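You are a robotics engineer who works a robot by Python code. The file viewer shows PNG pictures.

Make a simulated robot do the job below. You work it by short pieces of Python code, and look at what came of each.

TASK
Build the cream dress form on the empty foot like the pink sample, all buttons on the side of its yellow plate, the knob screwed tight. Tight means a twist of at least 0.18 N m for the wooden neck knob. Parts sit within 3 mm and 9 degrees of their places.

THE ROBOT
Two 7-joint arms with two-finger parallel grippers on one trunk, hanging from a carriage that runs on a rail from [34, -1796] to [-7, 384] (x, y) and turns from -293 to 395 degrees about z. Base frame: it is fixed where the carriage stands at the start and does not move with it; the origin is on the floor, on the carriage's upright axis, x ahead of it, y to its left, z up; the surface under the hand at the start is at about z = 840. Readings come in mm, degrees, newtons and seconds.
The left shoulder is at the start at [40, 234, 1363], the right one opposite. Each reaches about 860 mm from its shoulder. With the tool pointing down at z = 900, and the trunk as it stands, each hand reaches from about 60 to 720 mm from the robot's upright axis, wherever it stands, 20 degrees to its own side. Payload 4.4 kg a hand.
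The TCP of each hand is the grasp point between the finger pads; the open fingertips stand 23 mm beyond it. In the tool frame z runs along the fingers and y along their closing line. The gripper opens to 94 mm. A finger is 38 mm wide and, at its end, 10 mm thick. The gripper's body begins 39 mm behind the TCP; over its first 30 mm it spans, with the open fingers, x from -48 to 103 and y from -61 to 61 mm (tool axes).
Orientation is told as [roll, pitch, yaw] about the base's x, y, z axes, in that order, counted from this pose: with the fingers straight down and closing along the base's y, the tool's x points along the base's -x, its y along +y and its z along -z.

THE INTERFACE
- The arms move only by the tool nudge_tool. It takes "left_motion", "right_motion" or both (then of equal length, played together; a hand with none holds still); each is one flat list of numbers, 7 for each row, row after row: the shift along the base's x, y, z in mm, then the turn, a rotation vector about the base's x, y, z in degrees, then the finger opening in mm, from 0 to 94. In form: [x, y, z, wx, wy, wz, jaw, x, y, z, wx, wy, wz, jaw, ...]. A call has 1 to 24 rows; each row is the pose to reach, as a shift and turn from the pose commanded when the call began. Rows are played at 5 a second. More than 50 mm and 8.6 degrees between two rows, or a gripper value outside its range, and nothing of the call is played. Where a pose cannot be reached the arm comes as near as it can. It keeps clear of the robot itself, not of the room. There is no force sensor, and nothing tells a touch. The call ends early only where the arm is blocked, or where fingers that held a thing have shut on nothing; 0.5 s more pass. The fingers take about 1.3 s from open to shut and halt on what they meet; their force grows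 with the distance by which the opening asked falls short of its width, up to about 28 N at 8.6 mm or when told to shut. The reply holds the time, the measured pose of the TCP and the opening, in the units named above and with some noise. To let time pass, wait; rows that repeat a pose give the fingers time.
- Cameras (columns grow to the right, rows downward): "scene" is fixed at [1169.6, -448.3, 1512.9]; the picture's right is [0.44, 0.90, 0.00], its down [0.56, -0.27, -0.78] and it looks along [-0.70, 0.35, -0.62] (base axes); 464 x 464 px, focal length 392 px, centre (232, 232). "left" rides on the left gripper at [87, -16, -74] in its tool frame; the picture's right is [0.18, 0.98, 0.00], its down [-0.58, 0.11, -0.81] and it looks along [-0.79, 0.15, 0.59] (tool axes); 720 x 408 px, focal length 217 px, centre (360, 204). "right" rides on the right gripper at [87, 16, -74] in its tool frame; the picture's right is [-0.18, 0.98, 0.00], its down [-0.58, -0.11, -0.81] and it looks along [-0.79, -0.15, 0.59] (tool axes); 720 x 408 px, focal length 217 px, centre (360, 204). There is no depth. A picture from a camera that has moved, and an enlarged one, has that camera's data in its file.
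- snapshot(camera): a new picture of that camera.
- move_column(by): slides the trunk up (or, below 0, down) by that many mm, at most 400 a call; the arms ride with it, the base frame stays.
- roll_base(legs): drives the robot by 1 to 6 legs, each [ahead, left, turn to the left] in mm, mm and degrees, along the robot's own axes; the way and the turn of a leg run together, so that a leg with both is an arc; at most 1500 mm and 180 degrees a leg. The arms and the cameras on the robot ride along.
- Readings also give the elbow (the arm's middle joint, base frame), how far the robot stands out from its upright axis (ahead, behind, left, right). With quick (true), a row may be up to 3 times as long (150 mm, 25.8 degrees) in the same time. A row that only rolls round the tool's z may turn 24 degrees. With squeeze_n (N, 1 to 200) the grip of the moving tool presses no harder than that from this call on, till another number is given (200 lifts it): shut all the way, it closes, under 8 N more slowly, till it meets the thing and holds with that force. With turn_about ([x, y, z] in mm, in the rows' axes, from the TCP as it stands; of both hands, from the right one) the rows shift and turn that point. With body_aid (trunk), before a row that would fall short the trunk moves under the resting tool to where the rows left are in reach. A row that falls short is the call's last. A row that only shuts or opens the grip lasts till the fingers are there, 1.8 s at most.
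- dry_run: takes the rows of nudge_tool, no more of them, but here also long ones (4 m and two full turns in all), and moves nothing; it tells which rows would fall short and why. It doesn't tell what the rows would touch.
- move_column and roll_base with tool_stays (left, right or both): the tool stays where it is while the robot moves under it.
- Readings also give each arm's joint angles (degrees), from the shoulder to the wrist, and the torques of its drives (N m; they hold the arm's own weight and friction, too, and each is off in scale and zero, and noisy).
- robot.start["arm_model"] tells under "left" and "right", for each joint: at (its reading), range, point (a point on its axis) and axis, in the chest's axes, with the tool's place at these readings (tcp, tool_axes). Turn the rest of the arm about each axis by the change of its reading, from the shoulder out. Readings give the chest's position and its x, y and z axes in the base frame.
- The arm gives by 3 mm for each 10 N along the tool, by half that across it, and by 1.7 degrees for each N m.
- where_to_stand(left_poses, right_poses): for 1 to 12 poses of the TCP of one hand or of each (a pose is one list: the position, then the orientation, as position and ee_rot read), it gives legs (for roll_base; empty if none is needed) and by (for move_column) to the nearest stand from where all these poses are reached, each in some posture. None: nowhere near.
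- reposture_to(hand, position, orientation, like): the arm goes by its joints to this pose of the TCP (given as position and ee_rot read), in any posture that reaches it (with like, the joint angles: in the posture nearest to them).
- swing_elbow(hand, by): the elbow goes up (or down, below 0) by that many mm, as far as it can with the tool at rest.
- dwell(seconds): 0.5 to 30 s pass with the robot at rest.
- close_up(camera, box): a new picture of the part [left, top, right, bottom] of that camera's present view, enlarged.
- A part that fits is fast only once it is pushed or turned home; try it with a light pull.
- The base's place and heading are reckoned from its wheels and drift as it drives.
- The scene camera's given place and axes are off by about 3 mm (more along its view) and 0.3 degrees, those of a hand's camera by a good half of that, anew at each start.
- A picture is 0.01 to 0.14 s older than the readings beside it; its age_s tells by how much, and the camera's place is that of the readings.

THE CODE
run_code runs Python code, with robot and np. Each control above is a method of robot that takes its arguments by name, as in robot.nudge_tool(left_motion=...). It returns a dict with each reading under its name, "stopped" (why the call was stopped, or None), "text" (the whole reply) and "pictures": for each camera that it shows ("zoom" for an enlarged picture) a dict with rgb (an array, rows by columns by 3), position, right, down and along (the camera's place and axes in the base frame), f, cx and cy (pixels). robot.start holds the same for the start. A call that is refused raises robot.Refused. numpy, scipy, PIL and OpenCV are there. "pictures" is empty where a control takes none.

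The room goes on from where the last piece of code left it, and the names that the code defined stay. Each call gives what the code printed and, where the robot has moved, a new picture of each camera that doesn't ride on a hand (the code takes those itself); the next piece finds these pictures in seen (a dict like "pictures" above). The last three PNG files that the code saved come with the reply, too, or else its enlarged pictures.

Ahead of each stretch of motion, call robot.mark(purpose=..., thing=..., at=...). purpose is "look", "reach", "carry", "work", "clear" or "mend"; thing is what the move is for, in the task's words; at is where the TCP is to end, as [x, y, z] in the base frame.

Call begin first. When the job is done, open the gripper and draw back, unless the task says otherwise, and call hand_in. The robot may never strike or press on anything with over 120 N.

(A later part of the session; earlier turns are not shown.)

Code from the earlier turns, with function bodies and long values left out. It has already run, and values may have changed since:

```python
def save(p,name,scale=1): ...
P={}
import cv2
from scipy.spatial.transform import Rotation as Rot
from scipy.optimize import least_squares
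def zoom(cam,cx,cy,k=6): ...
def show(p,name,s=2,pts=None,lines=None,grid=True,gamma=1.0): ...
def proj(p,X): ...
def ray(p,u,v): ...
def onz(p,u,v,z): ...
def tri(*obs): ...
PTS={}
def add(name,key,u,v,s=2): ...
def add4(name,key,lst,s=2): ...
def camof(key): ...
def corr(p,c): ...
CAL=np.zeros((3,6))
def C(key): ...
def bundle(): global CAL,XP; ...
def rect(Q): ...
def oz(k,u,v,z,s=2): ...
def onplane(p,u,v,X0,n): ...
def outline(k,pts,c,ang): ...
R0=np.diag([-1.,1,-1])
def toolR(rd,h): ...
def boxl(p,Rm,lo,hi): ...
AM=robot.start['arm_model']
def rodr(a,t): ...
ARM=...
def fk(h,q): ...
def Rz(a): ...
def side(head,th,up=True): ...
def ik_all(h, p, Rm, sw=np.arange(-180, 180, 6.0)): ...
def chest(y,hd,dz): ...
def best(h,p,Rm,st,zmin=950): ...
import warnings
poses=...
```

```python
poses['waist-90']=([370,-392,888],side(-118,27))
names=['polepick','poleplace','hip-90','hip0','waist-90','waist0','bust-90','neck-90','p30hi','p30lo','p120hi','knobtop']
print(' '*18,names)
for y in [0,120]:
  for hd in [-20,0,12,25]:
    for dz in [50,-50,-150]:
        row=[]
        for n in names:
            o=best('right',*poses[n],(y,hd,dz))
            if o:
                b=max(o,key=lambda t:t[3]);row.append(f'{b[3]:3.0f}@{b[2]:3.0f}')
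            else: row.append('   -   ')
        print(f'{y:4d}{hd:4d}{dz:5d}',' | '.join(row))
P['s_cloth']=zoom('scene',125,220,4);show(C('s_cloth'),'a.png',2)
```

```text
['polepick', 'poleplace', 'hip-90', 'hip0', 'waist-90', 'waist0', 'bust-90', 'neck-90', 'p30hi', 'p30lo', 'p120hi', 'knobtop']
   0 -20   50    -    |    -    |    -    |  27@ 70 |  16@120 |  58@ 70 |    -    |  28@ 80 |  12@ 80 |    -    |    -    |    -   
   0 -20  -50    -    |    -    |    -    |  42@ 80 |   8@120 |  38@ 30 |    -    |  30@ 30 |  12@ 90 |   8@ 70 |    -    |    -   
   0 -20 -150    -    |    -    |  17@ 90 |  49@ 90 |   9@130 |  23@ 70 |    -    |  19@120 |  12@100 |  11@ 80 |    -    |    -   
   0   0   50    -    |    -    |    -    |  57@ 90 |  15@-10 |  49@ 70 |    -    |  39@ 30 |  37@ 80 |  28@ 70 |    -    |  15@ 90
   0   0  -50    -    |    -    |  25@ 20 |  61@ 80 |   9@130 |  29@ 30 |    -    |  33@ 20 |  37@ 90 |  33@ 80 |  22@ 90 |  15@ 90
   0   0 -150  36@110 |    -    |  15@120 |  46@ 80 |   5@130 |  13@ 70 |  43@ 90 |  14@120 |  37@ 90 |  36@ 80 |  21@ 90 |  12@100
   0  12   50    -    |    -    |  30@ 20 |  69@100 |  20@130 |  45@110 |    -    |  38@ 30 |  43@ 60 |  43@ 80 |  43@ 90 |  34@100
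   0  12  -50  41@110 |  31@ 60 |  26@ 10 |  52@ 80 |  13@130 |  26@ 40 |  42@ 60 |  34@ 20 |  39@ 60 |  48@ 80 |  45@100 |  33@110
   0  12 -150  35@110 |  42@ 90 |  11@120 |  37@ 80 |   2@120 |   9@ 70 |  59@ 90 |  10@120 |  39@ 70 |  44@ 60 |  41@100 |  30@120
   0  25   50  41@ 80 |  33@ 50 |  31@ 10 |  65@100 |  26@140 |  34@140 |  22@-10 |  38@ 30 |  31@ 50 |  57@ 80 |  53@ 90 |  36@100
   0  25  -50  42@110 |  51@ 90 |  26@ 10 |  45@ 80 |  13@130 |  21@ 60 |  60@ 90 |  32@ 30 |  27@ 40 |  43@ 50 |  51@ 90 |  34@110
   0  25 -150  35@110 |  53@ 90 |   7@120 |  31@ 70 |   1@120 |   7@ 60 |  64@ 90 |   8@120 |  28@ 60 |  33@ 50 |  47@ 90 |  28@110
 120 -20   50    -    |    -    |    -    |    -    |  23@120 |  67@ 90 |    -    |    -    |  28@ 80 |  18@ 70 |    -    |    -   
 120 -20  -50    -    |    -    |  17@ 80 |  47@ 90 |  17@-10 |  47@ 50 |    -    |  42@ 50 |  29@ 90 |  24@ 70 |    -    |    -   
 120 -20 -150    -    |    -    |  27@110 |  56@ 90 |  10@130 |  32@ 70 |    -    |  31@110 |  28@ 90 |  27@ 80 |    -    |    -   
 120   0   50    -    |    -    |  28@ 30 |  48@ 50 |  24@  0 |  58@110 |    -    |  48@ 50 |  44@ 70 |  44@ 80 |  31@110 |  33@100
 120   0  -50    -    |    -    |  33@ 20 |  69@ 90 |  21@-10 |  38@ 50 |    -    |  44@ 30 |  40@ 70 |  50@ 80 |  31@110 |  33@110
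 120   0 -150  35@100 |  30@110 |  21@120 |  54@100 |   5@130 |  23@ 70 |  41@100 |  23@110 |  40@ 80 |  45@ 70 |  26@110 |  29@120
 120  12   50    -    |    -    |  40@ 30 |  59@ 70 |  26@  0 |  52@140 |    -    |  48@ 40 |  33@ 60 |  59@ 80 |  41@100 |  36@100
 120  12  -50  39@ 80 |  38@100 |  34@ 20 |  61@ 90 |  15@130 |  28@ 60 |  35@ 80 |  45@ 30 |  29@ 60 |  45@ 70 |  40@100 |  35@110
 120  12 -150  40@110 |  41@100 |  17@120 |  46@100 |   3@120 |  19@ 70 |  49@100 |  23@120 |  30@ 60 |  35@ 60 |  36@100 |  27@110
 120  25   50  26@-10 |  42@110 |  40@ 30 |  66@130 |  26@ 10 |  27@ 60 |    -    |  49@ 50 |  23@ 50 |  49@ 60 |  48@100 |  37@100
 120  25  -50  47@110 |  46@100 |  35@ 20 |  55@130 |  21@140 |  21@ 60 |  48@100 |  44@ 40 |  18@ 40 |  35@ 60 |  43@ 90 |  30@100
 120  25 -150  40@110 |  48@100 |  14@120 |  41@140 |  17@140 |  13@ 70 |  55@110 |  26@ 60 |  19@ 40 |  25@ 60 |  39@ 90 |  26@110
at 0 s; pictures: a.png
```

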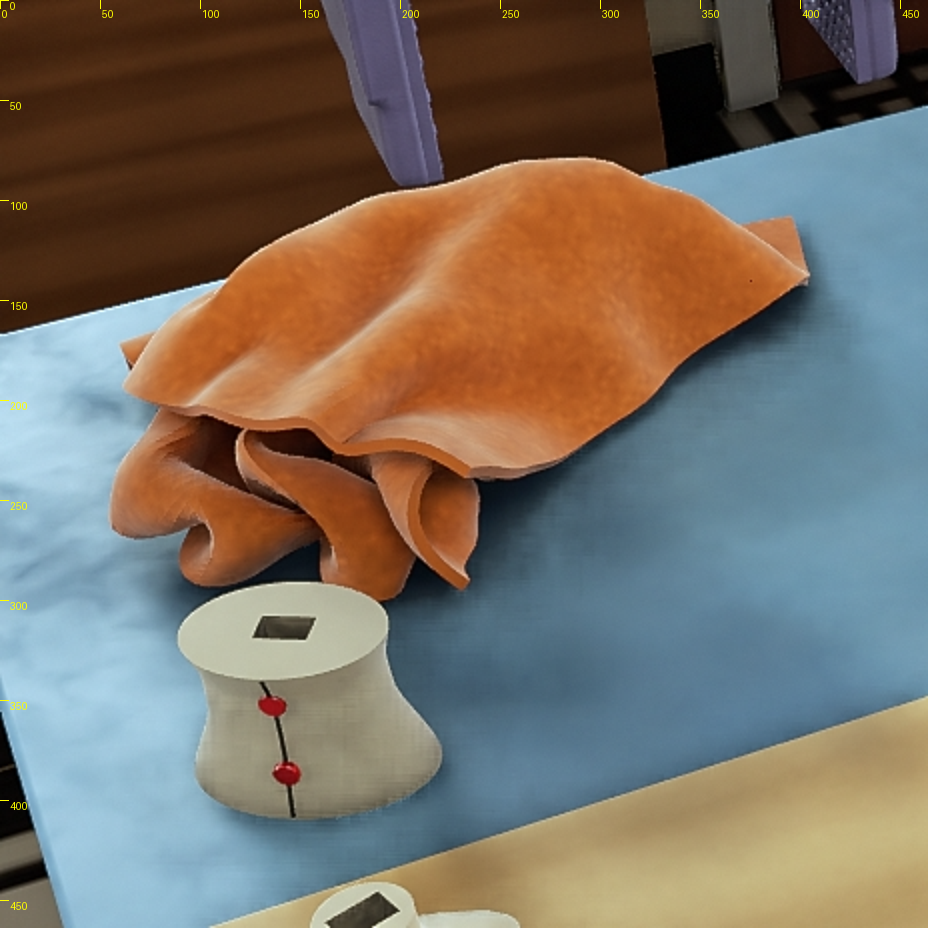

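```python
for st in [(0,22,0),(0,22,-30)]:
  print(st)
  for n in names:
    o=best('right',*poses[n],st)
    o=[t for t in o if t[2] in (20,70,120) and (abs(t[0][4])<110 or n.startswith('pole'))]
    for b in o: print(f'  {n:10s}',b[0].round(),b[1].round(),b[2],round(b[3]))
  o=best('left',[505.7,255.1,1163.2],R0,st)
  for b in o:
    if b[0][5]<0 and b[2]<80: print('L',b[0].round(),b[1].round(),b[2],round(b[3]))
```

```text
(0, 22, 0)
  polepick   [ 29.  22.   4.  53.  -8. -88.  97.] [ 360. -263. 1077.] 20.0 27
  polepick   [ 38.  41. -46.  53.  35. -83. 119.] [ 395. -342. 1142.] 70.0 32
  polepick   [  38.   41.  -46.   53. -145.   83.  -61.] [ 395. -342. 1142.] 70.0 19
  polepick   [  65.   45. -111.   53.   75.  -64.  133.] [ 451. -336. 1234.] 120.0 36
  polepick   [  65.   45. -111.   53. -105.   64.  -47.] [ 451. -336. 1234.] 120.0 36
  poleplace  [ 43.  11. -15.  44.  82. -93.  83.] [ 401. -158. 1112.] 20.0 22
  poleplace  [ 43.  11. -15.  44. -98.  93. -97.] [ 401. -158. 1112.] 20.0 22
  poleplace  [ 54.  24. -65.  44. 129. -74.  78.] [ 445. -209. 1166.] 70.0 35
  poleplace  [  54.   24.  -65.   44.  -51.   74. -102.] [ 445. -209. 1166.] 70.0 41
  poleplace  [  72.   23. -120.   44.    2.   66. -121.] [ 480. -191. 1242.] 120.0 27
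  hip-90     [ 12.  13.  -6.  73. -50. -90. -83.] [ 255. -239. 1013.] 20.0 25
  hip-90     [  27.   37.  -55.   73.   -7. -105.  -56.] [ 350. -331. 1091.] 70.0 10
  hip-90     [  62.   38. -119.   73.   38.  -97.  -26.] [ 451. -296. 1202.] 120.0 18
  hip0       [ -7.  11.  24.  88.  56. -31. 131.] [ 144. -286.  998.] 20.0 34
  hip0       [ -10.   43.  -13.   88.  -20.  -10. -115.] [ 202. -441. 1083.] 70.0 56
  hip0       [ 32.  65. -87.  88. -56. -38. -41.] [ 341. -465. 1204.] 120.0 56
  waist-90   [  38.   64.  -96.   97.   62. -106.    8.] [ 353. -459. 1211.] 120.0 9
  waist0     [-24. -19.  50. 110.  19. -16. 167.] [ -31. -161. 1024.] 20.0 4
  waist0     [-45.  13.  16. 110. -53. -36. -89.] [ -55. -378. 1084.] 70.0 21
  waist0     [-44.  51. -18. 110. -48. -71. -55.] [  96. -522. 1169.] 120.0 22
  bust-90    [ 27.  18.   2.  44.  81. -85.  74.] [ 345. -241. 1062.] 20.0 30
  bust-90    [  27.   18.    2.   44.  -99.   85. -106.] [ 345. -241. 1062.] 20.0 30
  bust-90    [  35.   34.  -49.   44.  -51.   67. -111.] [ 383. -302. 1109.] 70.0 42
  bust-90    [  55.   37. -108.   44.    4.   59. -131.] [ 437. -295. 1176.] 120.0 39
  neck-90    [ -8.  11.  19.  91. -52. -74. -94.] [ 137. -283.  997.] 20.0 34
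  neck-90    [ -7.  43. -20.  91. -21. -97. -64.] [ 212. -436. 1082.] 70.0 18
  neck-90    [ 39.  62. -96.  91.  18. -98. -27.] [ 359. -449. 1203.] 120.0 17
  p30hi      [  31.   11.  -20.  113.    4.  -75. -161.] [ 349. -178. 1063.] 20.0 11
  p30hi      [  60.   40.  -66.  113.   14.  -68. -116.] [ 459. -302. 1222.] 70.0 31
  p30hi      [ 108.   34. -129.  113.   15.  -56.  -68.] [ 486. -262. 1447.] 120.0 18
  p30lo      [  16.   11.  -24.   92.   -6.  -40. -155.] [ 266. -210. 1015.] 20.0 17
  p30lo      [  42.   34.  -72.   92.  -14.  -47. -101.] [ 404. -287. 1126.] 70.0 52
  p30lo      [  80.   27. -130.   92.  -11.  -56.  -53.] [ 492. -216. 1283.] 120.0 17
  p120hi     [  49.   15.  -13.   72.   90. -101.  116.] [ 433. -177. 1150.] 20.0 14
  p120hi     [ 49.  15. -13.  72. -90. 101. -64.] [ 433. -177. 1150.] 20.0 14
  p120hi     [ 68.  37. -64.  72. -49.  72. -75.] [ 477. -276. 1256.] 70.0 43
  p120hi     [ 101.   34. -126.   72.    3.   60. -105.] [ 494. -257. 1406.] 120.0 21
  knobtop    [  76.   26.  -68.   79.   74. -103.   71.] [ 493. -202. 1290.] 70.0 12
  knobtop    [  76.   26.  -68.   79. -106.  103. -109.] [ 493. -202. 1290.] 70.0 12
  knobtop    [ 108.   23. -123.   79.  -68.   69. -111.] [ 489. -187. 1456.] 120.0 24
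L [  62.   12.  -53.   85.   57. -114.   35.] [ 242.  407. 1206.] 50.0 1
L [  68.   15.  -62.   85.   65. -108.   39.] [ 243.  429. 1236.] 60.0 7
L [  74.   18.  -72.   85.   73. -101.   41.] [ 245.  444. 1270.] 70.0 14
(0, 22, -30)
  polepick   [ 28.  23.   5.  60.  -8. -94.  95.] [ 357. -269. 1046.] 20.0 21
  polepick   [ 37.  44. -45.  60.  36. -87. 120.] [ 393. -358. 1122.] 70.0 28
  polepick   [  37.   44.  -45.   60. -144.   87.  -60.] [ 393. -358. 1122.] 70.0 20
  polepick   [  70.   49. -114.   60.   76.  -66.  135.] [ 453. -352. 1229.] 120.0 33
  polepick   [  70.   49. -114.   60. -104.   66.  -45.] [ 453. -352. 1229.] 120.0 33
  poleplace  [ 42.  12. -14.  51.  83. -95.  89.] [ 399. -166. 1080.] 20.0 20
  poleplace  [ 42.  12. -14.  51. -97.  95. -91.] [ 399. -166. 1080.] 20.0 20
  poleplace  [ 55.  27. -65.  51. 129. -73.  82.] [ 449. -227. 1145.] 70.0 35
  poleplace  [ 55.  27. -65.  51. -51.  73. -98.] [ 449. -227. 1145.] 70.0 42
  poleplace  [  77.   26. -121.   51.    2.   64. -119.] [ 488. -206. 1237.] 120.0 26
  hip-90     [ 11.  14.  -6.  79. -50. -93. -88.] [ 252. -245.  983.] 20.0 22
  hip-90     [  28.   39.  -54.   79.   -6. -109.  -58.] [ 353. -345. 1071.] 70.0 6
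  hip-90     [  66.   41. -121.   79.   40.  -99.  -25.] [ 458. -309. 1195.] 120.0 16
  hip0       [ -7.  11.  25.  94.  51. -34. 138.] [ 141. -290.  969.] 20.0 34
  hip0       [ -12.   45.  -11.   94.   -8.  -14. -126.] [ 199. -452. 1063.] 70.0 46
  hip0       [ 35.  68. -89.  94. -51. -38. -45.] [ 341. -477. 1196.] 120.0 50
  waist-90   [  42.   67.  -99.  102.   63. -108.    9.] [ 355. -469. 1203.] 120.0 7
  waist0     [-25. -19.  51. 116.  16. -21. 171.] [ -37. -160.  997.] 20.0 1
  waist0     [-47.  14.  18. 116. -47. -38. -95.] [ -63. -384. 1064.] 70.0 19
  waist0     [-49.  53. -13. 116. -46. -72. -58.] [  93. -533. 1157.] 120.0 17
  bust-90    [ 25.  19.   3.  53.  81. -87.  81.] [ 334. -249. 1025.] 20.0 28
  bust-90    [ 25.  19.   3.  53. -99.  87. -99.] [ 334. -249. 1025.] 20.0 28
  bust-90    [  33.   38.  -47.   53.  -53.   64. -105.] [ 379. -327. 1086.] 70.0 51
  bust-90    [  60.   42. -110.   53.    4.   55. -130.] [ 444. -318. 1173.] 120.0 37
  neck-90    [ -8.  11.  19.  96. -51. -77. -99.] [ 134. -287.  968.] 20.0 34
  neck-90    [  -9.   45.  -17.   96.  -20. -100.  -67.] [ 210. -448. 1062.] 70.0 15
  neck-90    [  43.   65.  -98.   96.   19. -100.  -27.] [ 360. -460. 1195.] 120.0 15
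  p30hi      [  35.   11.  -20.  114.    6.  -79. -162.] [ 364. -170. 1046.] 20.0 10
  p30hi      [  63.   40.  -65.  114.   18.  -70. -117.] [ 465. -300. 1208.] 70.0 30
  p30hi      [ 112.   35. -128.  114.   19.  -55.  -70.] [ 480. -268. 1437.] 120.0 19
  p30lo      [  17.   11.  -23.   96.   -4.  -45. -157.] [ 272. -210.  988.] 20.0 15
  p30lo      [  44.   35.  -71.   96.  -10.  -50. -104.] [ 411. -293. 1107.] 70.0 48
  p30lo      [  84.   29. -130.   96.   -8.  -57.  -55.] [ 496. -223. 1275.] 120.0 17
  p120hi     [  52.   16.  -13.   73.   91. -102.  119.] [ 441. -176. 1133.] 20.0 13
  p120hi     [ 52.  16. -13.  73. -89. 102. -61.] [ 441. -176. 1133.] 20.0 13
  p120hi     [ 71.  37. -64.  73. -48.  73. -72.] [ 481. -278. 1241.] 70.0 42
  p120hi     [ 104.   35. -126.   73.    4.   61. -103.] [ 491. -261. 1394.] 120.0 21
  knobtop    [  79.   26.  -68.   79.   76. -105.   72.] [ 496. -200. 1276.] 70.0 10
  knobtop    [  79.   26.  -68.   79. -104.  105. -108.] [ 496. -200. 1276.] 70.0 10
  knobtop    [ 111.   23. -122.   79.  -66.   72. -111.] [ 484. -190. 1443.] 120.0 25
L [  70.   15.  -61.   86.   68. -111.   40.] [ 249.  430. 1222.] 60.0 4
L [  76.   18.  -71.   86.   75. -104.   42.] [ 249.  445. 1256.] 70.0 11
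at 0 s; pictures: none, as the robot has not moved
```

```python
robot.mark(purpose='reach',thing='pole of the cream dress form',at=[615,-83,1172])
RD=robot.roll_base(legs=[[0,0,22]],tool_stays='left')
print(RD['text'])
for c in ['left','right']:
    P[c+'1']=robot.snapshot(camera=c)['pictures'][c]
    show(C(c+'1'),c+'.png',2,pts=list(XP.values()))
```

```text
time: 3.7
left_position: [508.6, 253.5, 1162.8]
left_ee_rot: [-0.1, 0.0, 0.0]
left_grip_width: 93.9
left_joint angles: [63.7, 12.8, -55.7, 85.0, 59.6, -112.5, 36.1]
left_joint torques: [15.18, -1.4, 7.1, 3.93, 0.13, 0.05, -0.05]
left_elbow: [248.0, 412.8, 1215.4]
right_position: [615.9, -83.2, 1171.1]
right_ee_rot: [-0.2, 0.0, 21.9]
right_grip_width: 94.1
right_joint angles: [53.1, 42.2, -39.3, 98.4, 64.6, -115.2, 38.4]
right_joint torques: [19.24, 5.3, 7.4, 3.93, 0.02, 0.01, -0.05]
right_elbow: [438.9, -331.8, 1206.2]
trunk travel left (down, up): [-500.0, 270.0]
robot x, y, heading: [-1.2, -1.8, 21.6]
stands out: [619.0, 94.0, 372.0, 556.0]
chest position: [0.4, 0.3, 1363.7]
chest axes: [[0.9278, 0.373, 0.0], [-0.373, 0.9278, -0.0001], [0.0, 0.0001, 1.0]]
at 4 s; pictures: scene, left.png, right.png
```

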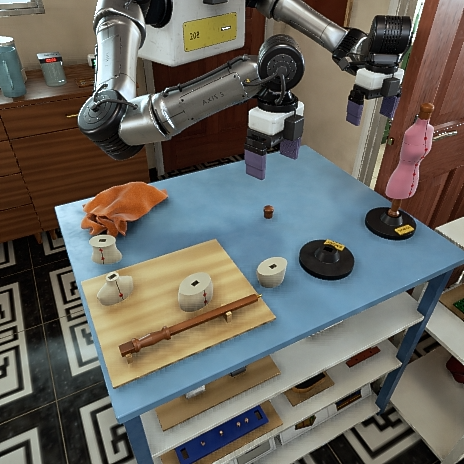

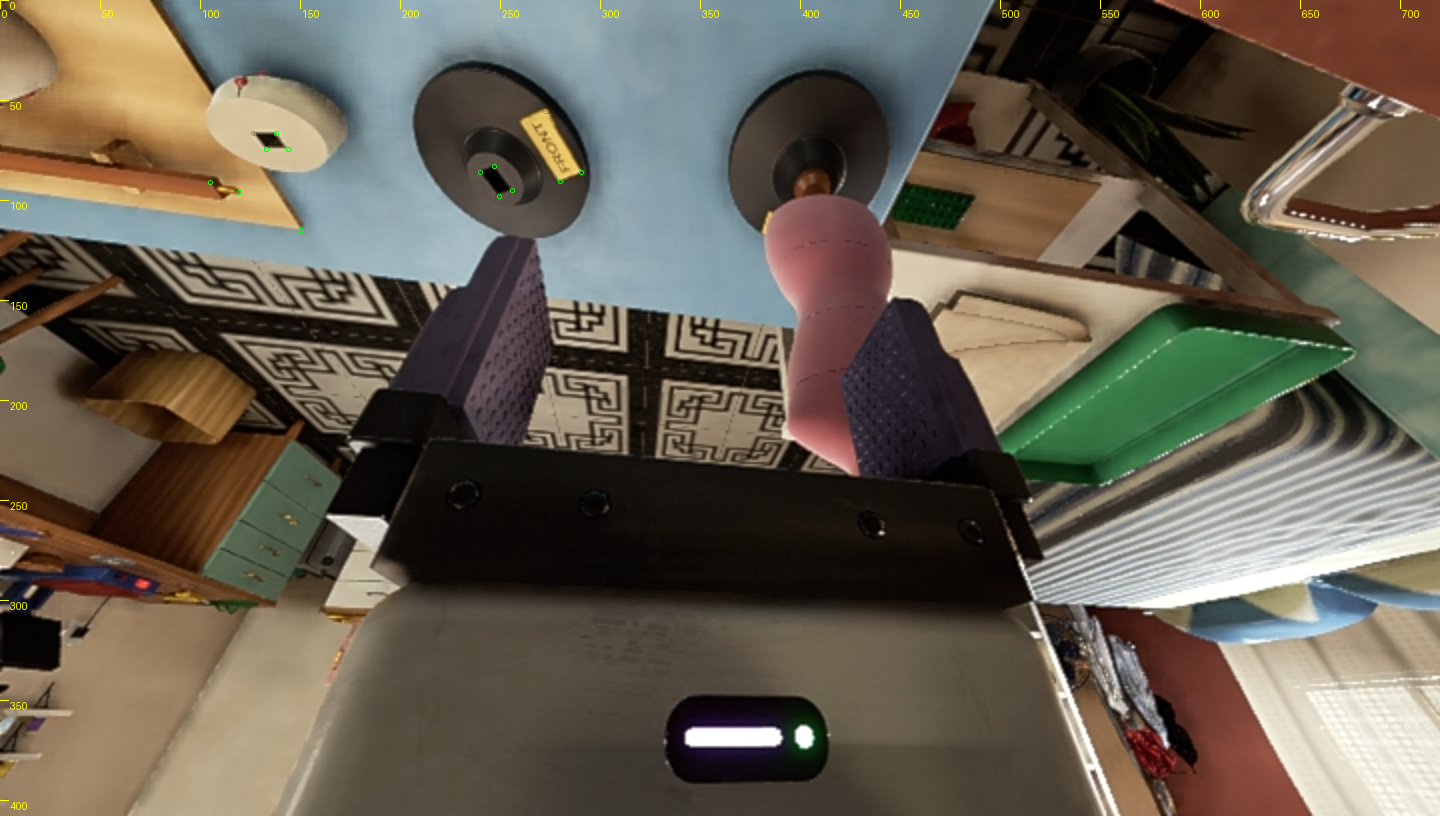

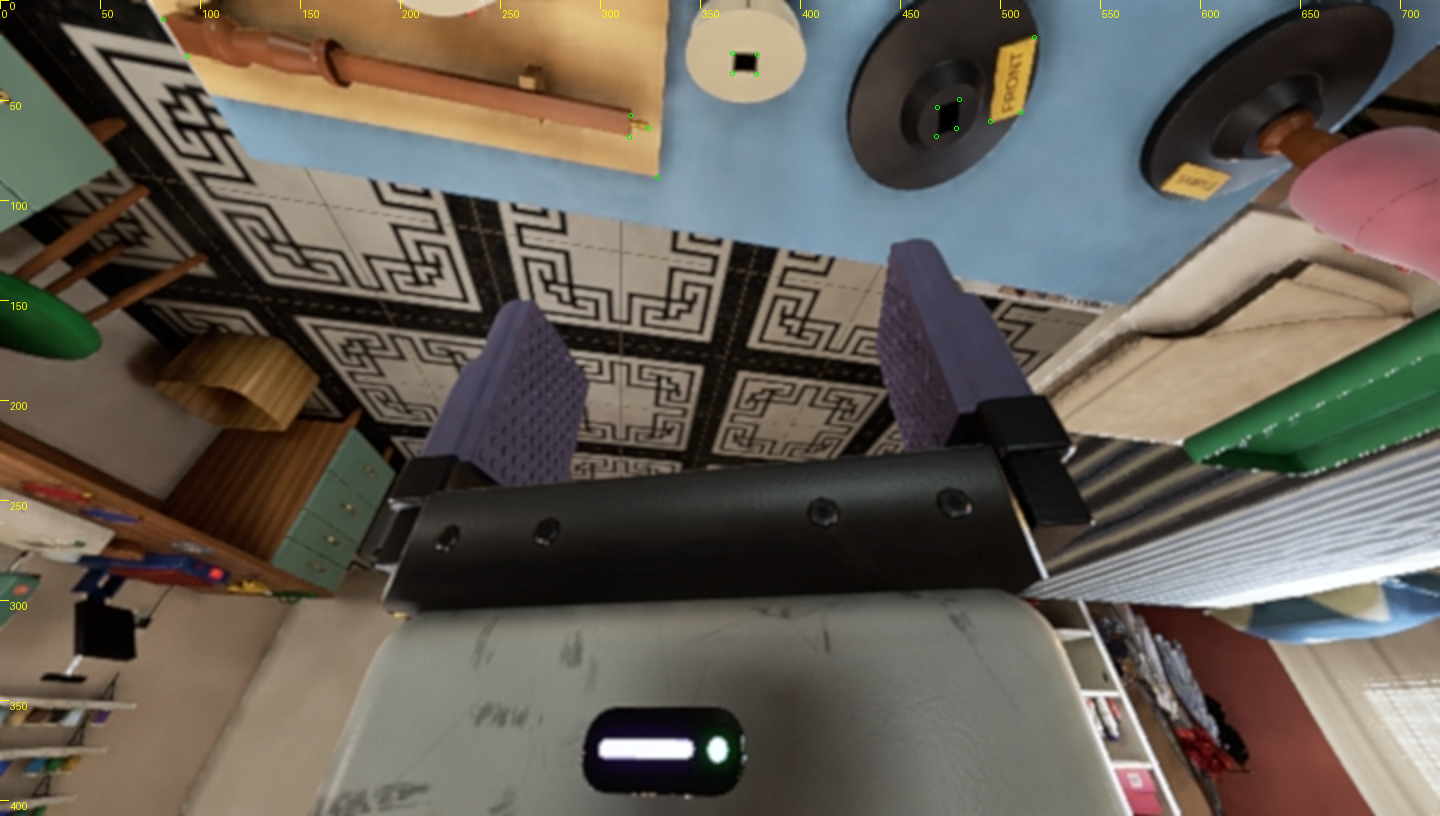

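```python
from scipy.ndimage import map_coordinates,gaussian_filter
def edgepts(p,a,b,w=5,n=15,t0=.15,t1=.85,sig=1.0,fn=None):
    im=p['rgb'].astype(float)
    if fn is not None: im=fn(im)[...,None]
    im=gaussian_filter(im,(sig,sig,0))
    a=np.array(a,float);b=np.array(b,float);d=(b-a)/np.linalg.norm(b-a);nn=np.array([-d[1],d[0]]);out=[]
    s=np.arange(-w,w+.01,.25)
    for t in np.linspace(t0,t1,n):
        c=a+(b-a)*t;Q=c+s[:,None]*nn
        if Q.min()<1 or Q[:,0].max()>im.shape[1]-1 or Q[:,1].max()>im.shape[0]-1: continue
        v=np.array([map_coordinates(im[...,k],[Q[:,1]-.5,Q[:,0]-.5],order=1) for k in range(im.shape[2])])
        g=gaussian_filter(np.linalg.norm(np.gradient(v,axis=1),axis=0),2.0);i=g.argmax()
        out.append(Q[i])
    return np.array(out)
def fitline(Q):
    vx,vy,x,y=cv2.fitLine(Q.astype(np.float32),cv2.DIST_HUBER,0.4,.01,.01).ravel();return np.array([-vy,vx,vy*x-vx*y],float)
def quad(p,c0,w=5):
    c=np.array(c0,float)
    for ww in (w,2.5):
        Ls=[fitline(edgepts(p,c[i],c[(i+1)%4],ww)) for i in range(4)]
        c=np.array([np.cross(Ls[i-1],Ls[i]) for i in range(4)]);c=c[:,:2]/c[:,2:]
    return c
def zoomat(cam,X,k=6):
    p=corr(robot.snapshot(camera=cam)['pictures'][cam],CAL[camof(cam)]);u,v=proj(p,X);return zoom(cam,u,v,k)
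def addquad(name,key,w=6):
    c0=proj(C(key),np.array([XP[f'{name}{i}'] for i in range(4)]));c=quad(P[key],c0,w)
    print(name,key,(c-c0).ravel())
    for i in range(4): PTS[f'{name}{i}']=[o for o in PTS.get(f'{name}{i}',[]) if o[0]!=key]
    add4(name,key,c,s=1)
P['r_foot1']=zoomat('right',XP['sock0']);P['r_bust1']=zoomat('right',(XP['bust0']+XP['ptop0'])/2,5)
for n,k in [('sock','s_foot'),('sock','l_foot'),('sock','r_foot'),('bust','s_bust'),('bust','l_bust'),('bust','r_hipbust'),('hip','s_hip'),('hip','r_hipbust'),('neck','s_neck'),('neck','r_neck'),('sock','r_foot1'),('bust','r_bust1')]: addquad(n,k,6 if k.endswith('1') else 3)
show(C('r_foot1'),'a.png',2,pts=list(XP.values()),gamma=.6);show(C('r_bust1'),'b.png',2,pts=list(XP.values()))
```

```text
sock s_foot [-0.29 -0.12  0.47  0.14 -0.68 -0.11 -0.53  0.04]
sock l_foot [-0.75 -0.16 -0.38  0.33 -1.13 -0.52 -0.46 -0.35]
sock r_foot [-0.64  0.58 -0.72  0.96 -0.25 -0.02 -0.36  0.58]
bust s_bust [-0.12  0.07 -0.08  0.04 -0.3  -0.29 -0.21  0.21]
bust l_bust [ 0.62  0.46  0.63  0.73 -0.11  0.5   0.66  0.51]
bust r_hipbust [ 0.72  0.42 -0.06  0.22 -0.05  0.2   0.    0.1 ]
hip s_hip [ 0.02  0.01  0.04 -0.3   0.33  0.12 -0.09 -0.07]
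hip r_hipbust [ 0.58  0.08  0.21  0.43 -0.45 -0.17  0.5  -0.11]
neck s_neck [ 0.28  0.25  0.2  -0.16  0.14 -0.21  0.04  0.04]
neck r_neck [ 0.33  0.46  0.27  0.89 -0.31  0.49 -0.06 -0.08]
sock r_foot1 [ 3.72 -2.53  2.89 -0.53  2.65 -2.12  2.94 -2.37]
bust r_bust1 [ 2.52 -3.31  2.4  -3.87  1.81 -2.95  1.88 -2.95]
at 4 s; pictures: a.png, b.png
```

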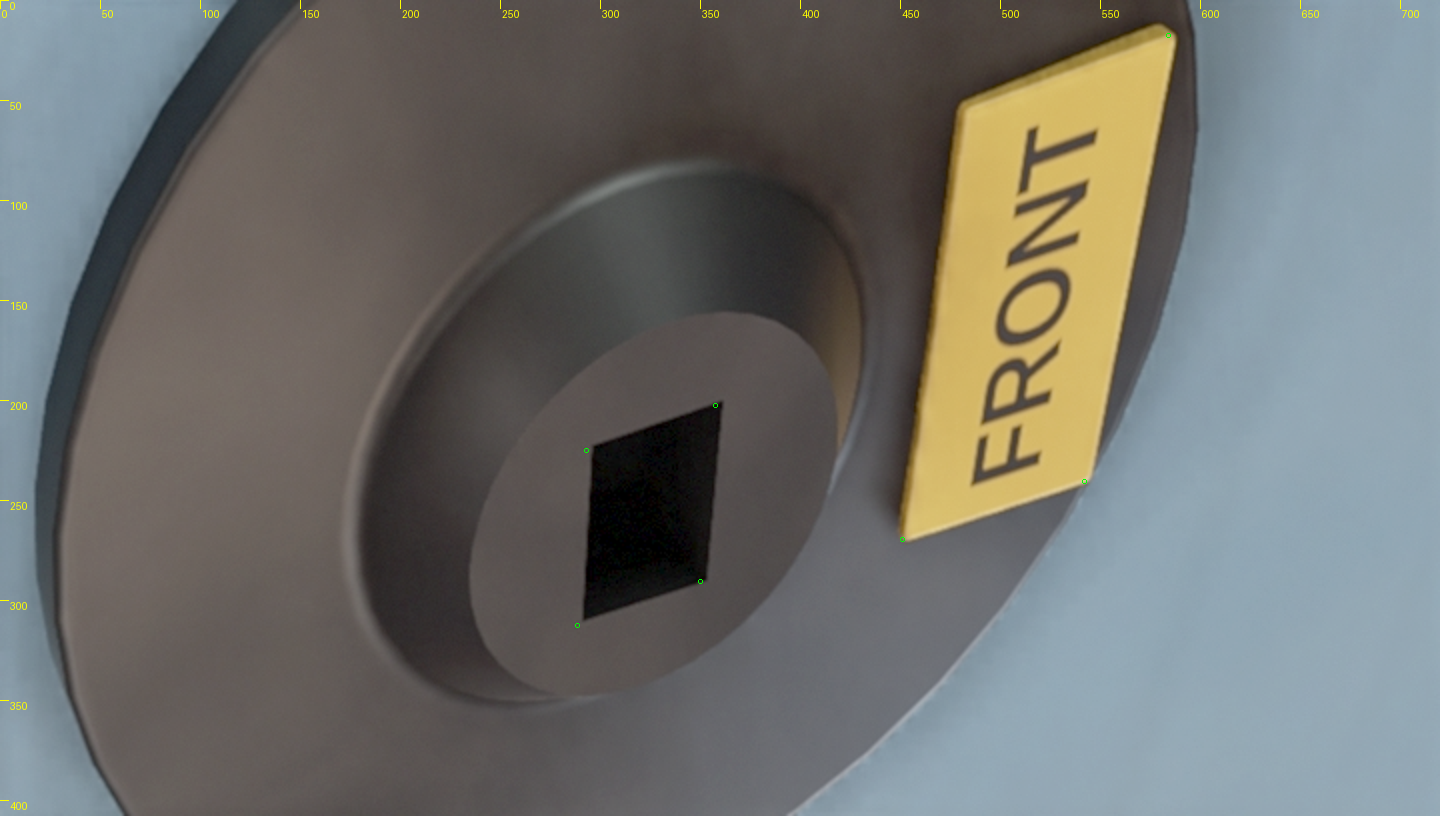

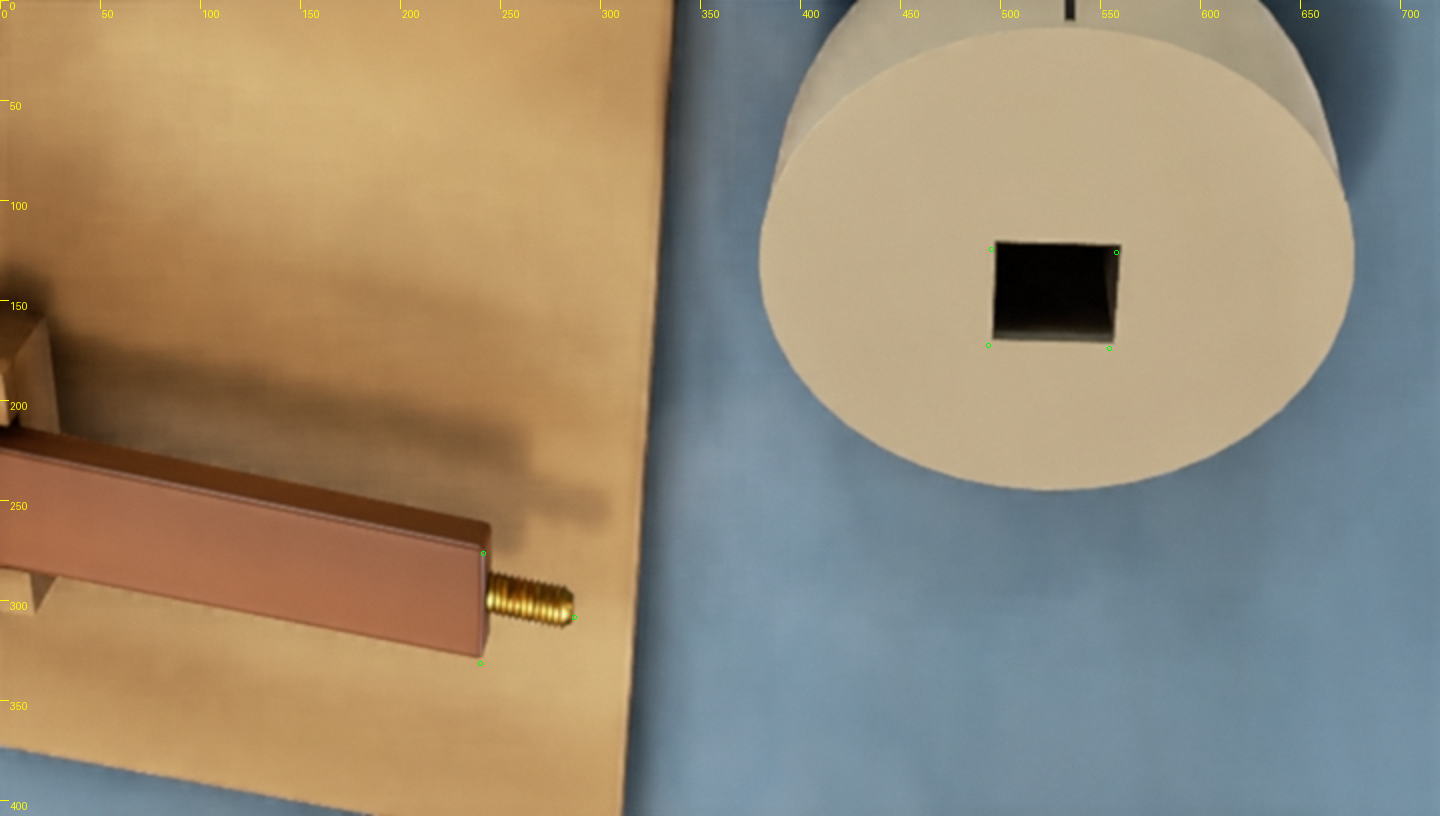

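```python
add4('ptop','r_bust1',[(483,547),(481,656)]);add4('plate','r_foot1',[(1174,35),(1089,481),(907,540)])
def bundle(verbose=True):
    global CAL,XP,EPS
    names=[n for n in PTS if len(PTS[n])>1]
    X0=np.array([tri(*[(P[k],u,v) for k,u,v in PTS[n]])[0] for n in names])
    keys=sorted({k for n in names for k,_,_ in PTS[n]})
    gs=sorted({tuple(P[k]['position']) for k in keys if k[0]!='s'})
    sig=np.array([[3,3,5,.3,.3,.3],[1.7,1.7,2.5,.17,.17,.17],[1.7,1.7,2.5,.17,.17,.17]])
    ob={k:[(i,u,v) for i,n in enumerate(names) for kk,u,v in PTS[n] if kk==k] for k in keys}
    ob={k:(np.array([o[0] for o in v]),np.array([o[1:] for o in v])) for k,v in ob.items()}
    def f(x):
        cal=x[:18].reshape(3,6);e=x[18:18+6*len(gs)].reshape(-1,6);X=x[18+6*len(gs):].reshape(-1,3)
        res=[(cal/sig).ravel(),(e/np.array([.5,.5,.5,.1,.1,.1])).ravel()]
        for k in keys:
            cam=corr(P[k],cal[camof(k)]+(e[gs.index(tuple(P[k]['position']))] if k[0]!='s' else 0))
            res.append(((proj(cam,X[ob[k][0]])-ob[k][1])/0.6).ravel())
        return np.concatenate(res)
    s=least_squares(f,np.concatenate([np.zeros(18+6*len(gs)),X0.ravel()]))
    CAL=s.x[:18].reshape(3,6);XP=dict(zip(names,s.x[18+6*len(gs):].reshape(-1,3)));EPS=dict(zip(gs,s.x[18:18+6*len(gs)].reshape(-1,6)))
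    if verbose: print('cost',s.cost,len(s.fun));print(CAL);print(np.array(list(EPS.values())))
def C(key): return corr(P[key],CAL[camof(key)]+EPS.get(tuple(P[key]['position']),0))
bundle()
for n in ['sock','hip','bust','neck']: print(n,rect([XP[f'{n}{i}'] for i in range(4)]))
for n in ['ptop0','ptop1','pten0','pten1','stud','bc']: print(n,XP[n])
CMD={h:[np.array(RD[h+'_position'],float),toolR(RD,h),94.] for h in ['left','right']}
def rv(Ra,Rb): return np.degrees(Rot.from_matrix(Ra@Rb.T).as_rotvec())
def Rv(w): return Rot.from_rotvec(np.radians(w)).as_matrix()
def seg(a,b,n=None,vmax=45,wmax=8,bow=None):
    w=rv(b[1],a[1]);d=np.array(b[0],float)-a[0]
    if n is None: n=int(max(1,np.ceil(np.linalg.norm(d)/vmax),np.ceil(np.linalg.norm(w)/wmax)))
    return [[a[0]+d*t+(0 if bow is None else np.array(bow)*4*t*(1-t)),Rv(w*t)@a[1],a[2]+(b[2]-a[2])*t] for t in np.arange(1,n+1)/n]
def rows(h,path): return [float(x) for p,Rm,j in path for x in [*(p-CMD[h][0]),*rv(Rm,CMD[h][1]),j]]
def state(h='right'):
    print(h,'t',RD['time'],'stop',RD['stopped'],'pos',RD[h+'_position'],'err',np.array(RD[h+'_position'])-CMD[h][0],rv(toolR(RD,h),CMD[h][1]),'jaw',RD[h+'_grip_width'])
    print('   q',RD[h+'_joint angles'],'tau',RD[h+'_joint torques'],'elbow',RD[h+'_elbow'],'chest z',RD['chest position'][2])
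def play(path,h='right',other=None,quiet=False,**kw):
    global RD
    o='left' if h=='right' else 'right'
    for i in range(0,len(path),24):
        a={h+'_motion':rows(h,path[i:i+24])}
        if other: a[o+'_motion']=rows(o,other[i:i+24])
        RD=robot.nudge_tool(**a,**kw)
        CMD[h]=list(path[i:i+24][-1])
        if other: CMD[o]=list(other[i:i+24][-1])
        if RD['stopped'] or 'short' in RD['text']:
            print(RD['text']);state(h);raise RuntimeError('stopped')
    if not quiet: state(h)
def dry(path,h='right'): print(robot.dry_run(**{h+'_motion':rows(h,path)})['text'])
A=(XP['pten0']+XP['pten1'])/2-[0,0,6.8];B=(XP['ptop0']+XP['ptop1'])/2-[0,0,4.8];print(A,B,np.linalg.norm(B-A))
pd=(B-A)/np.linalg.norm(B-A);phead=np.degrees(np.arctan2(pd[1],pd[0]));print(phead)
Rpick=side(phead+180,65,up=False);ppick=A+pd*127+[0,0,8];print(ppick,Rpick)
SC=rect([XP[f'sock{i}'] for i in range(4)])[0]
pre=[ppick+[0,0,60],Rpick,44]
dry([pre,[ppick,Rpick,44],[ppick+[0,0,100],Rpick,44],[SC+[0,0,150],side(120.3,25),44],[SC+[0,0,100],side(120.3,25),44]])
```

```text
cost 17.24604044509085 188
[[-1.03  1.1  -1.53 -0.09  0.34 -0.13]
 [-0.24 -0.55 -0.93  0.05  0.    0.  ]
 [-0.38  0.17 -0.79 -0.03  0.13 -0.12]]
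[[-0.02 -0.05 -0.04  0.02  0.    0.  ]
 [ 0.13 -0.05 -0.31 -0.02 -0.02  0.01]
 [-0.16  0.06  0.28  0.01  0.07 -0.05]]
sock (array([624.25,  90.74, 881.39]), np.float64(20.55), np.float64(30.43), np.float64(14.52), np.float64(-59.62))
hip (array([ 604.06, -252.78,  899.39]), np.float64(16.58), np.float64(111.42), np.float64(10.55), np.float64(21.56))
bust (array([621.08, -65.91, 886.36]), np.float64(16.65), np.float64(100.36), np.float64(10.71), np.float64(10.13))
neck (array([ 510.03, -408.59,  904.32]), np.float64(16.74), np.float64(109.45), np.float64(10.75), np.float64(19.51))
ptop0 [ 670.14 -141.71  878.66]
ptop1 [ 685.35 -141.47  878.94]
pten0 [ 674.02 -439.05  880.68]
pten1 [ 693.17 -438.57  880.93]
stud [ 677.82 -127.9   874.35]
bc [ 726.64 -119.54  849.45]
[ 683.6  -438.81  874.01] [ 677.75 -141.59  874.  ] 297.2815360558123
91.12796665977075
[ 681.1  -311.84  882.  ] [[-0.02  1.    0.01]
 [ 0.91  0.02 -0.42]
 [-0.42 -0.   -0.91]]
every row is in reach
at 4 s; pictures: scene
```

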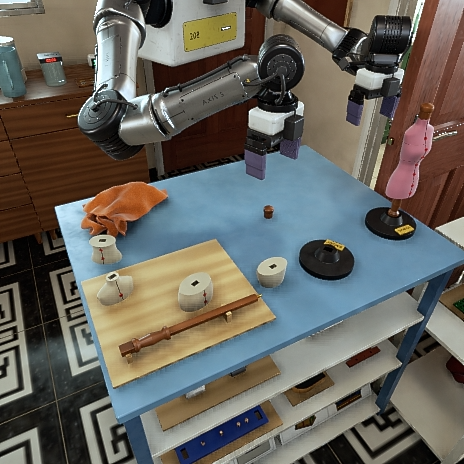

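```python
robot.mark(purpose='reach',thing='pole of the cream dress form',at=[float(x) for x in ppick])
pre=[ppick+[0,0,45],Rpick,40]
play(seg(CMD['right'],pre,bow=[10,-25,25]))
P['r2']=robot.snapshot(camera='right')['pictures']['right'];show(C('r2'),'a.png',2,pts=list(XP.values())+[ppick-[0,0,3]])
P['s2']=zoomat('scene',ppick+[0,40,40],3);show(C('s2'),'b.png',2,pts=[CMD['right'][0]],gamma=.8)
```

```text
right t 7.1 stop None pos [678.8, -312.0, 928.1] err [-2.3  -0.16  1.1 ] [ 0.   -0.09 -0.09] jaw 40.2
   q [38.0, 47.1, -46.2, 64.4, 38.2, -89.6, 121.0] tau [17.02, 11.51, 6.6, 4.11, -0.44, -0.23, 0.01] elbow [392.8, -370.3, 1162.6] chest z 1364.3
at 8 s; pictures: scene, a.png, b.png
```

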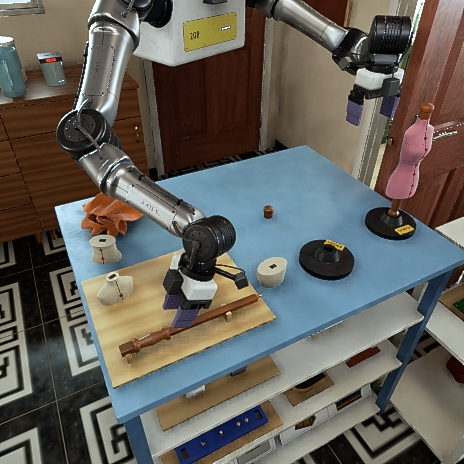

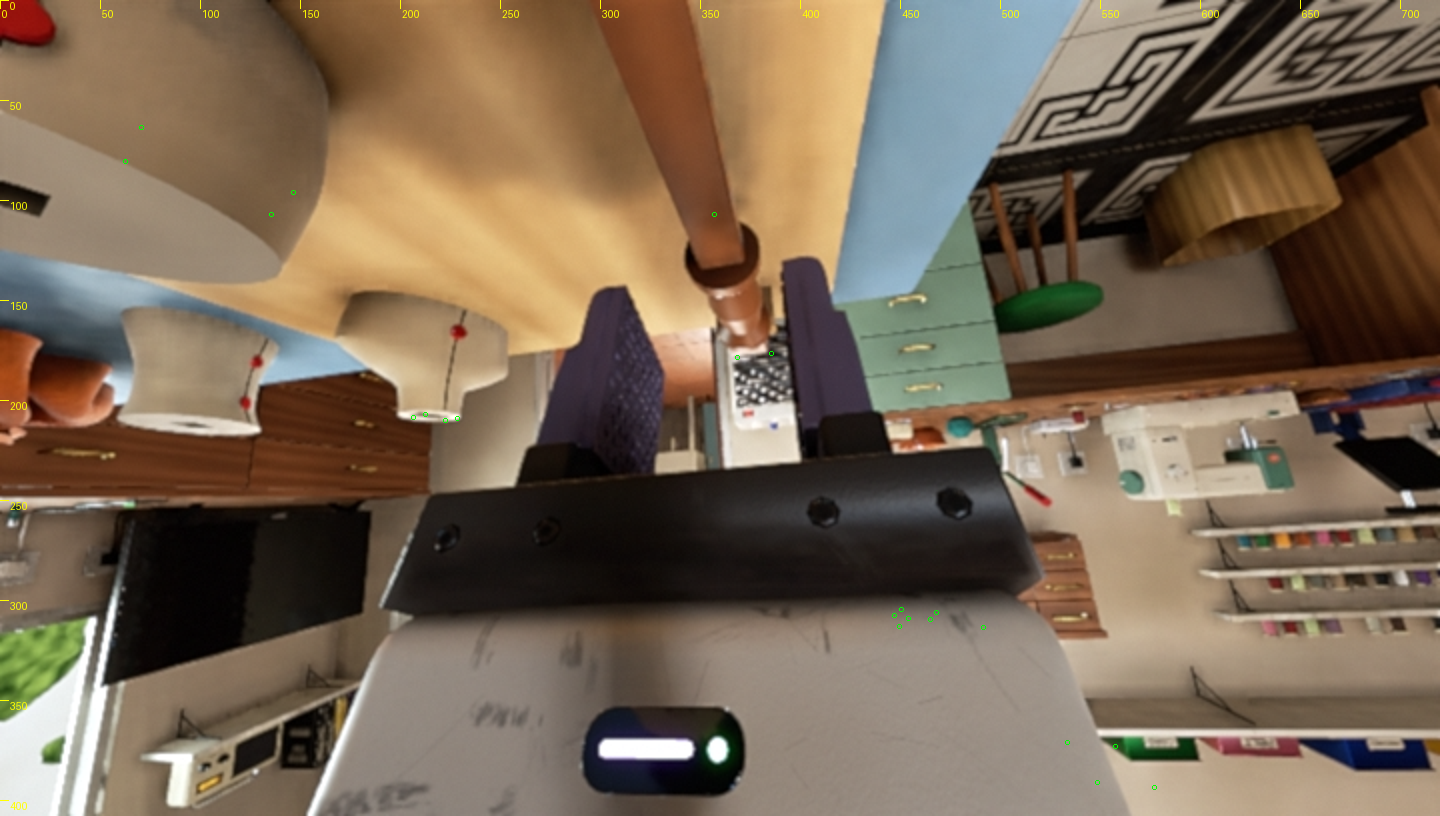

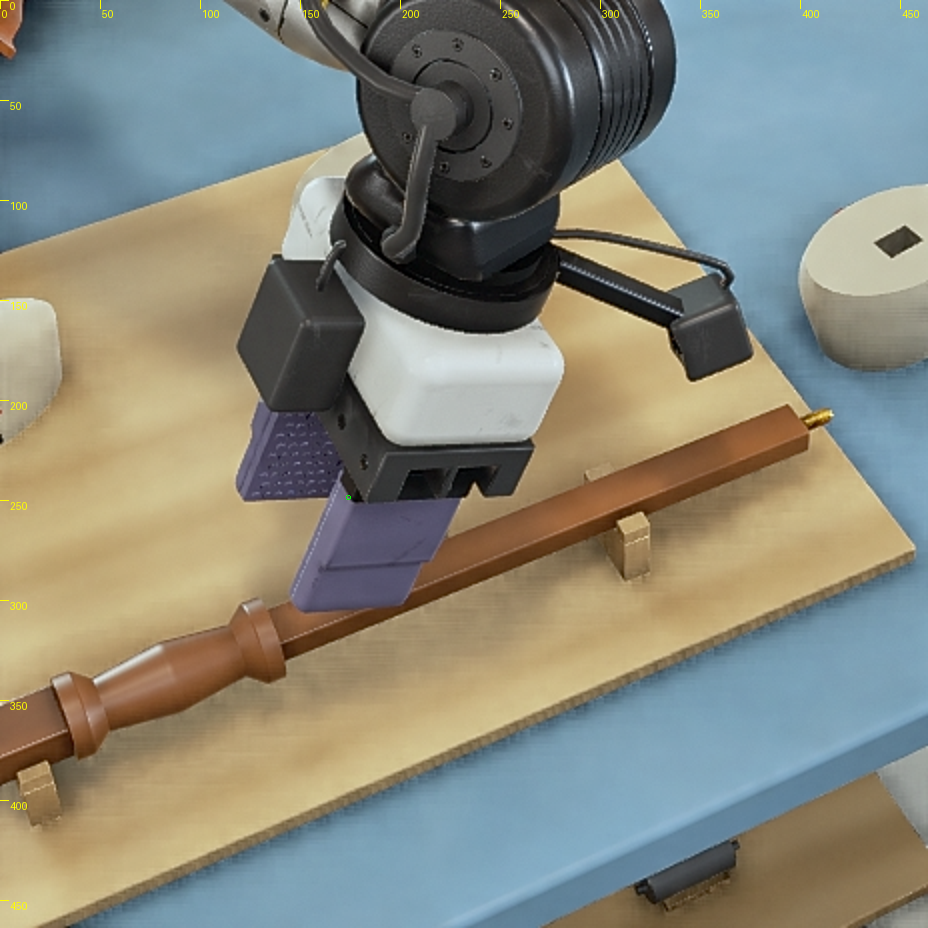

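```python
for i in range(4):
    r=robot.snapshot(camera='right');print(r.get('time'),r.get('right_position'),r.get('right_ee_rot'),r.get('left_position'),r['pictures']['right']['position'],r['pictures']['right']['age_s'])
print(P['r2']['position'])
P['r_pole2']=zoomat('right',A+pd*70,4);P['r_neck2']=zoomat('right',[450,-405,885],3)
show(C('r_pole2'),'a.png',2,pts=[XP['pten0'],XP['pten1']],lines=[[A+pd*96+[s*8,0,5],A+pd*160+[s*8,0,5]] for s in (-1,1)]);show(C('r_neck2'),'b.png',2,pts=[XP[f'neck{i}'] for i in range(4)]+[[366,-400,896]])
```

```text
None None None None [ 693.7 -202.4  959.5] 0.029
None None None None [ 693.7 -202.4  959.5] 0.029
None None None None [ 693.7 -202.4  959.5] 0.029
None None None None [ 693.7 -202.4  959.5] 0.029
[ 693.4 -202.7  958. ]
at 8 s; pictures: a.png, b.png
```

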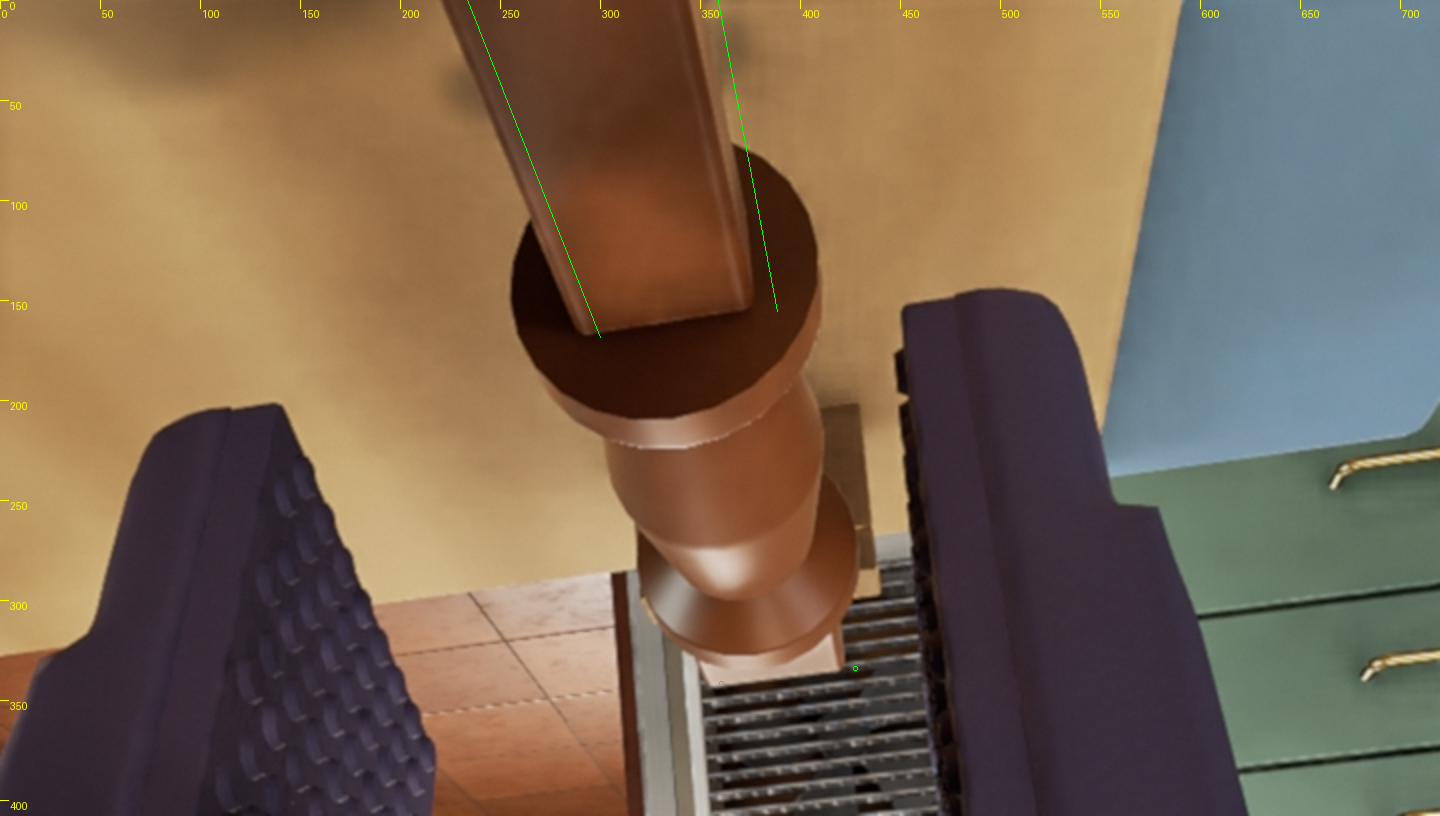

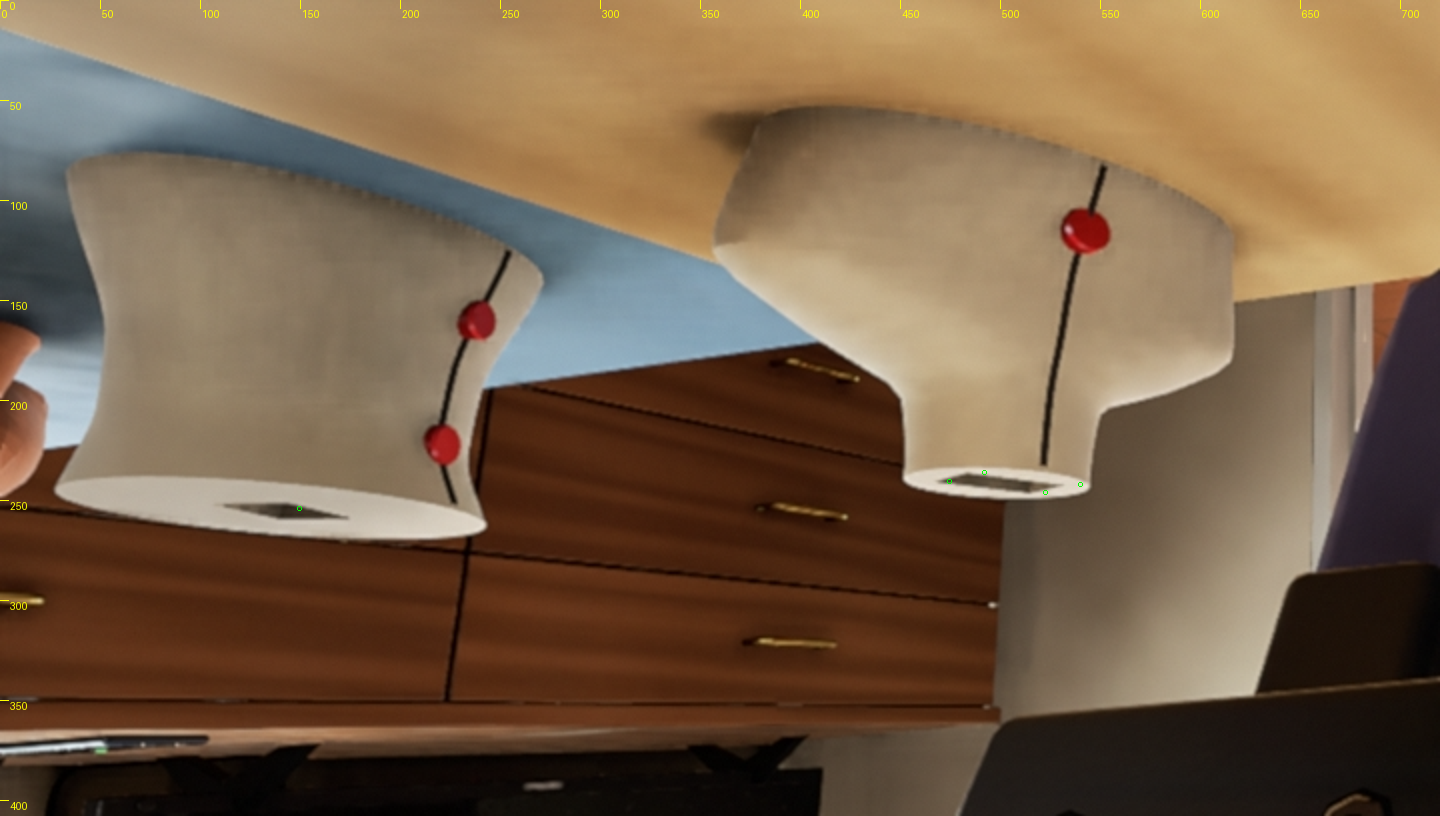

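```python
MOUNT={}
for h in ['left','right']:
    p=P[h+'0'];M=np.array([p['right'],p['down'],p['along']]).T
    print(h,R0.T@(p['position']-robot.start[h+'_position']),(R0.T@M).T.ravel()*100)
def mount(h):
    s=1 if h=='right' else -1
    al=np.array([-.7927,-.1487*s,.5912]);al/=np.linalg.norm(al);ri=np.array([-.1840*s,.983,0]);ri-=al*(ri@al);ri/=np.linalg.norm(ri)
    return np.array([86.6,16.2*s,-74.]),ri,np.cross(al,ri),al
def T(key,pose=None):
    h='right' if key[0]=='r' else 'left';q=dict(P[key]);m=mount(h)
    p,Rm=(np.zeros(3),np.eye(3)) if pose is None else pose[:2]
    q['position'],q['right'],q['down'],q['along']=p+Rm@m[0],Rm@m[1],Rm@m[2],Rm@m[3]
    return corr(q,CAL[camof(key)])
t=T('r_pole2')
for q in [(280,404),(903,306)]: print(onz(t,q[0]/2,q[1]/2,23))
t=T('r_pole2',CMD['right'])
for q in [(580,334),(752,307),(443,0),(699,0)]: print(onz(t,q[0]/2,q[1]/2,878.6))
for q in [(710,686),(838,670)]: print(onz(t,q[0]/2,q[1]/2,880.8))
print(t['position'],t['along']*100,C('r_pole2')['position'],C('r_pole2')['along']*100)
```

```text
left [ 85.4 -16.3 -74.5] [ 18.38  98.3   -0.07 -58.2   10.82 -80.59 -79.22  14.86  59.2 ]
right [ 86.4  16.2 -73.7] [-18.34  98.31   0.14 -58.07 -10.72 -80.71 -79.32 -14.88  59.05]
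[ 17.   -23.31  23.  ]
[17.08 19.29 23.  ]
[ 673.94 -338.69  878.6 ]
[ 689.16 -338.41  878.6 ]
[ 673.18 -295.98  878.6 ]
[ 689.23 -299.91  878.6 ]
[ 674.33 -433.16  880.8 ]
[ 692.32 -432.85  880.8 ]
[ 694.85 -200.99  957.77] [-12.74 -97.15 -20.01] [ 693.41 -201.61  959.8 ] [-12.78 -97.12 -20.11]
at 8 s; pictures: none, as the robot has not moved
```

```python
P['l_f1']=zoom('left',255,135,6);P['l_f2']=zoom('left',445,165,6)
show(P['l_f1'],'a.png',2,gamma=.6);show(P['l_f2'],'b.png',2,gamma=.6)
P['r_neck3']=zoomat('right',[445,-405,895],5);show(P['r_neck3'],'c.png',2)
```

```text
at 8 s; pictures: a.png, b.png, c.png
```

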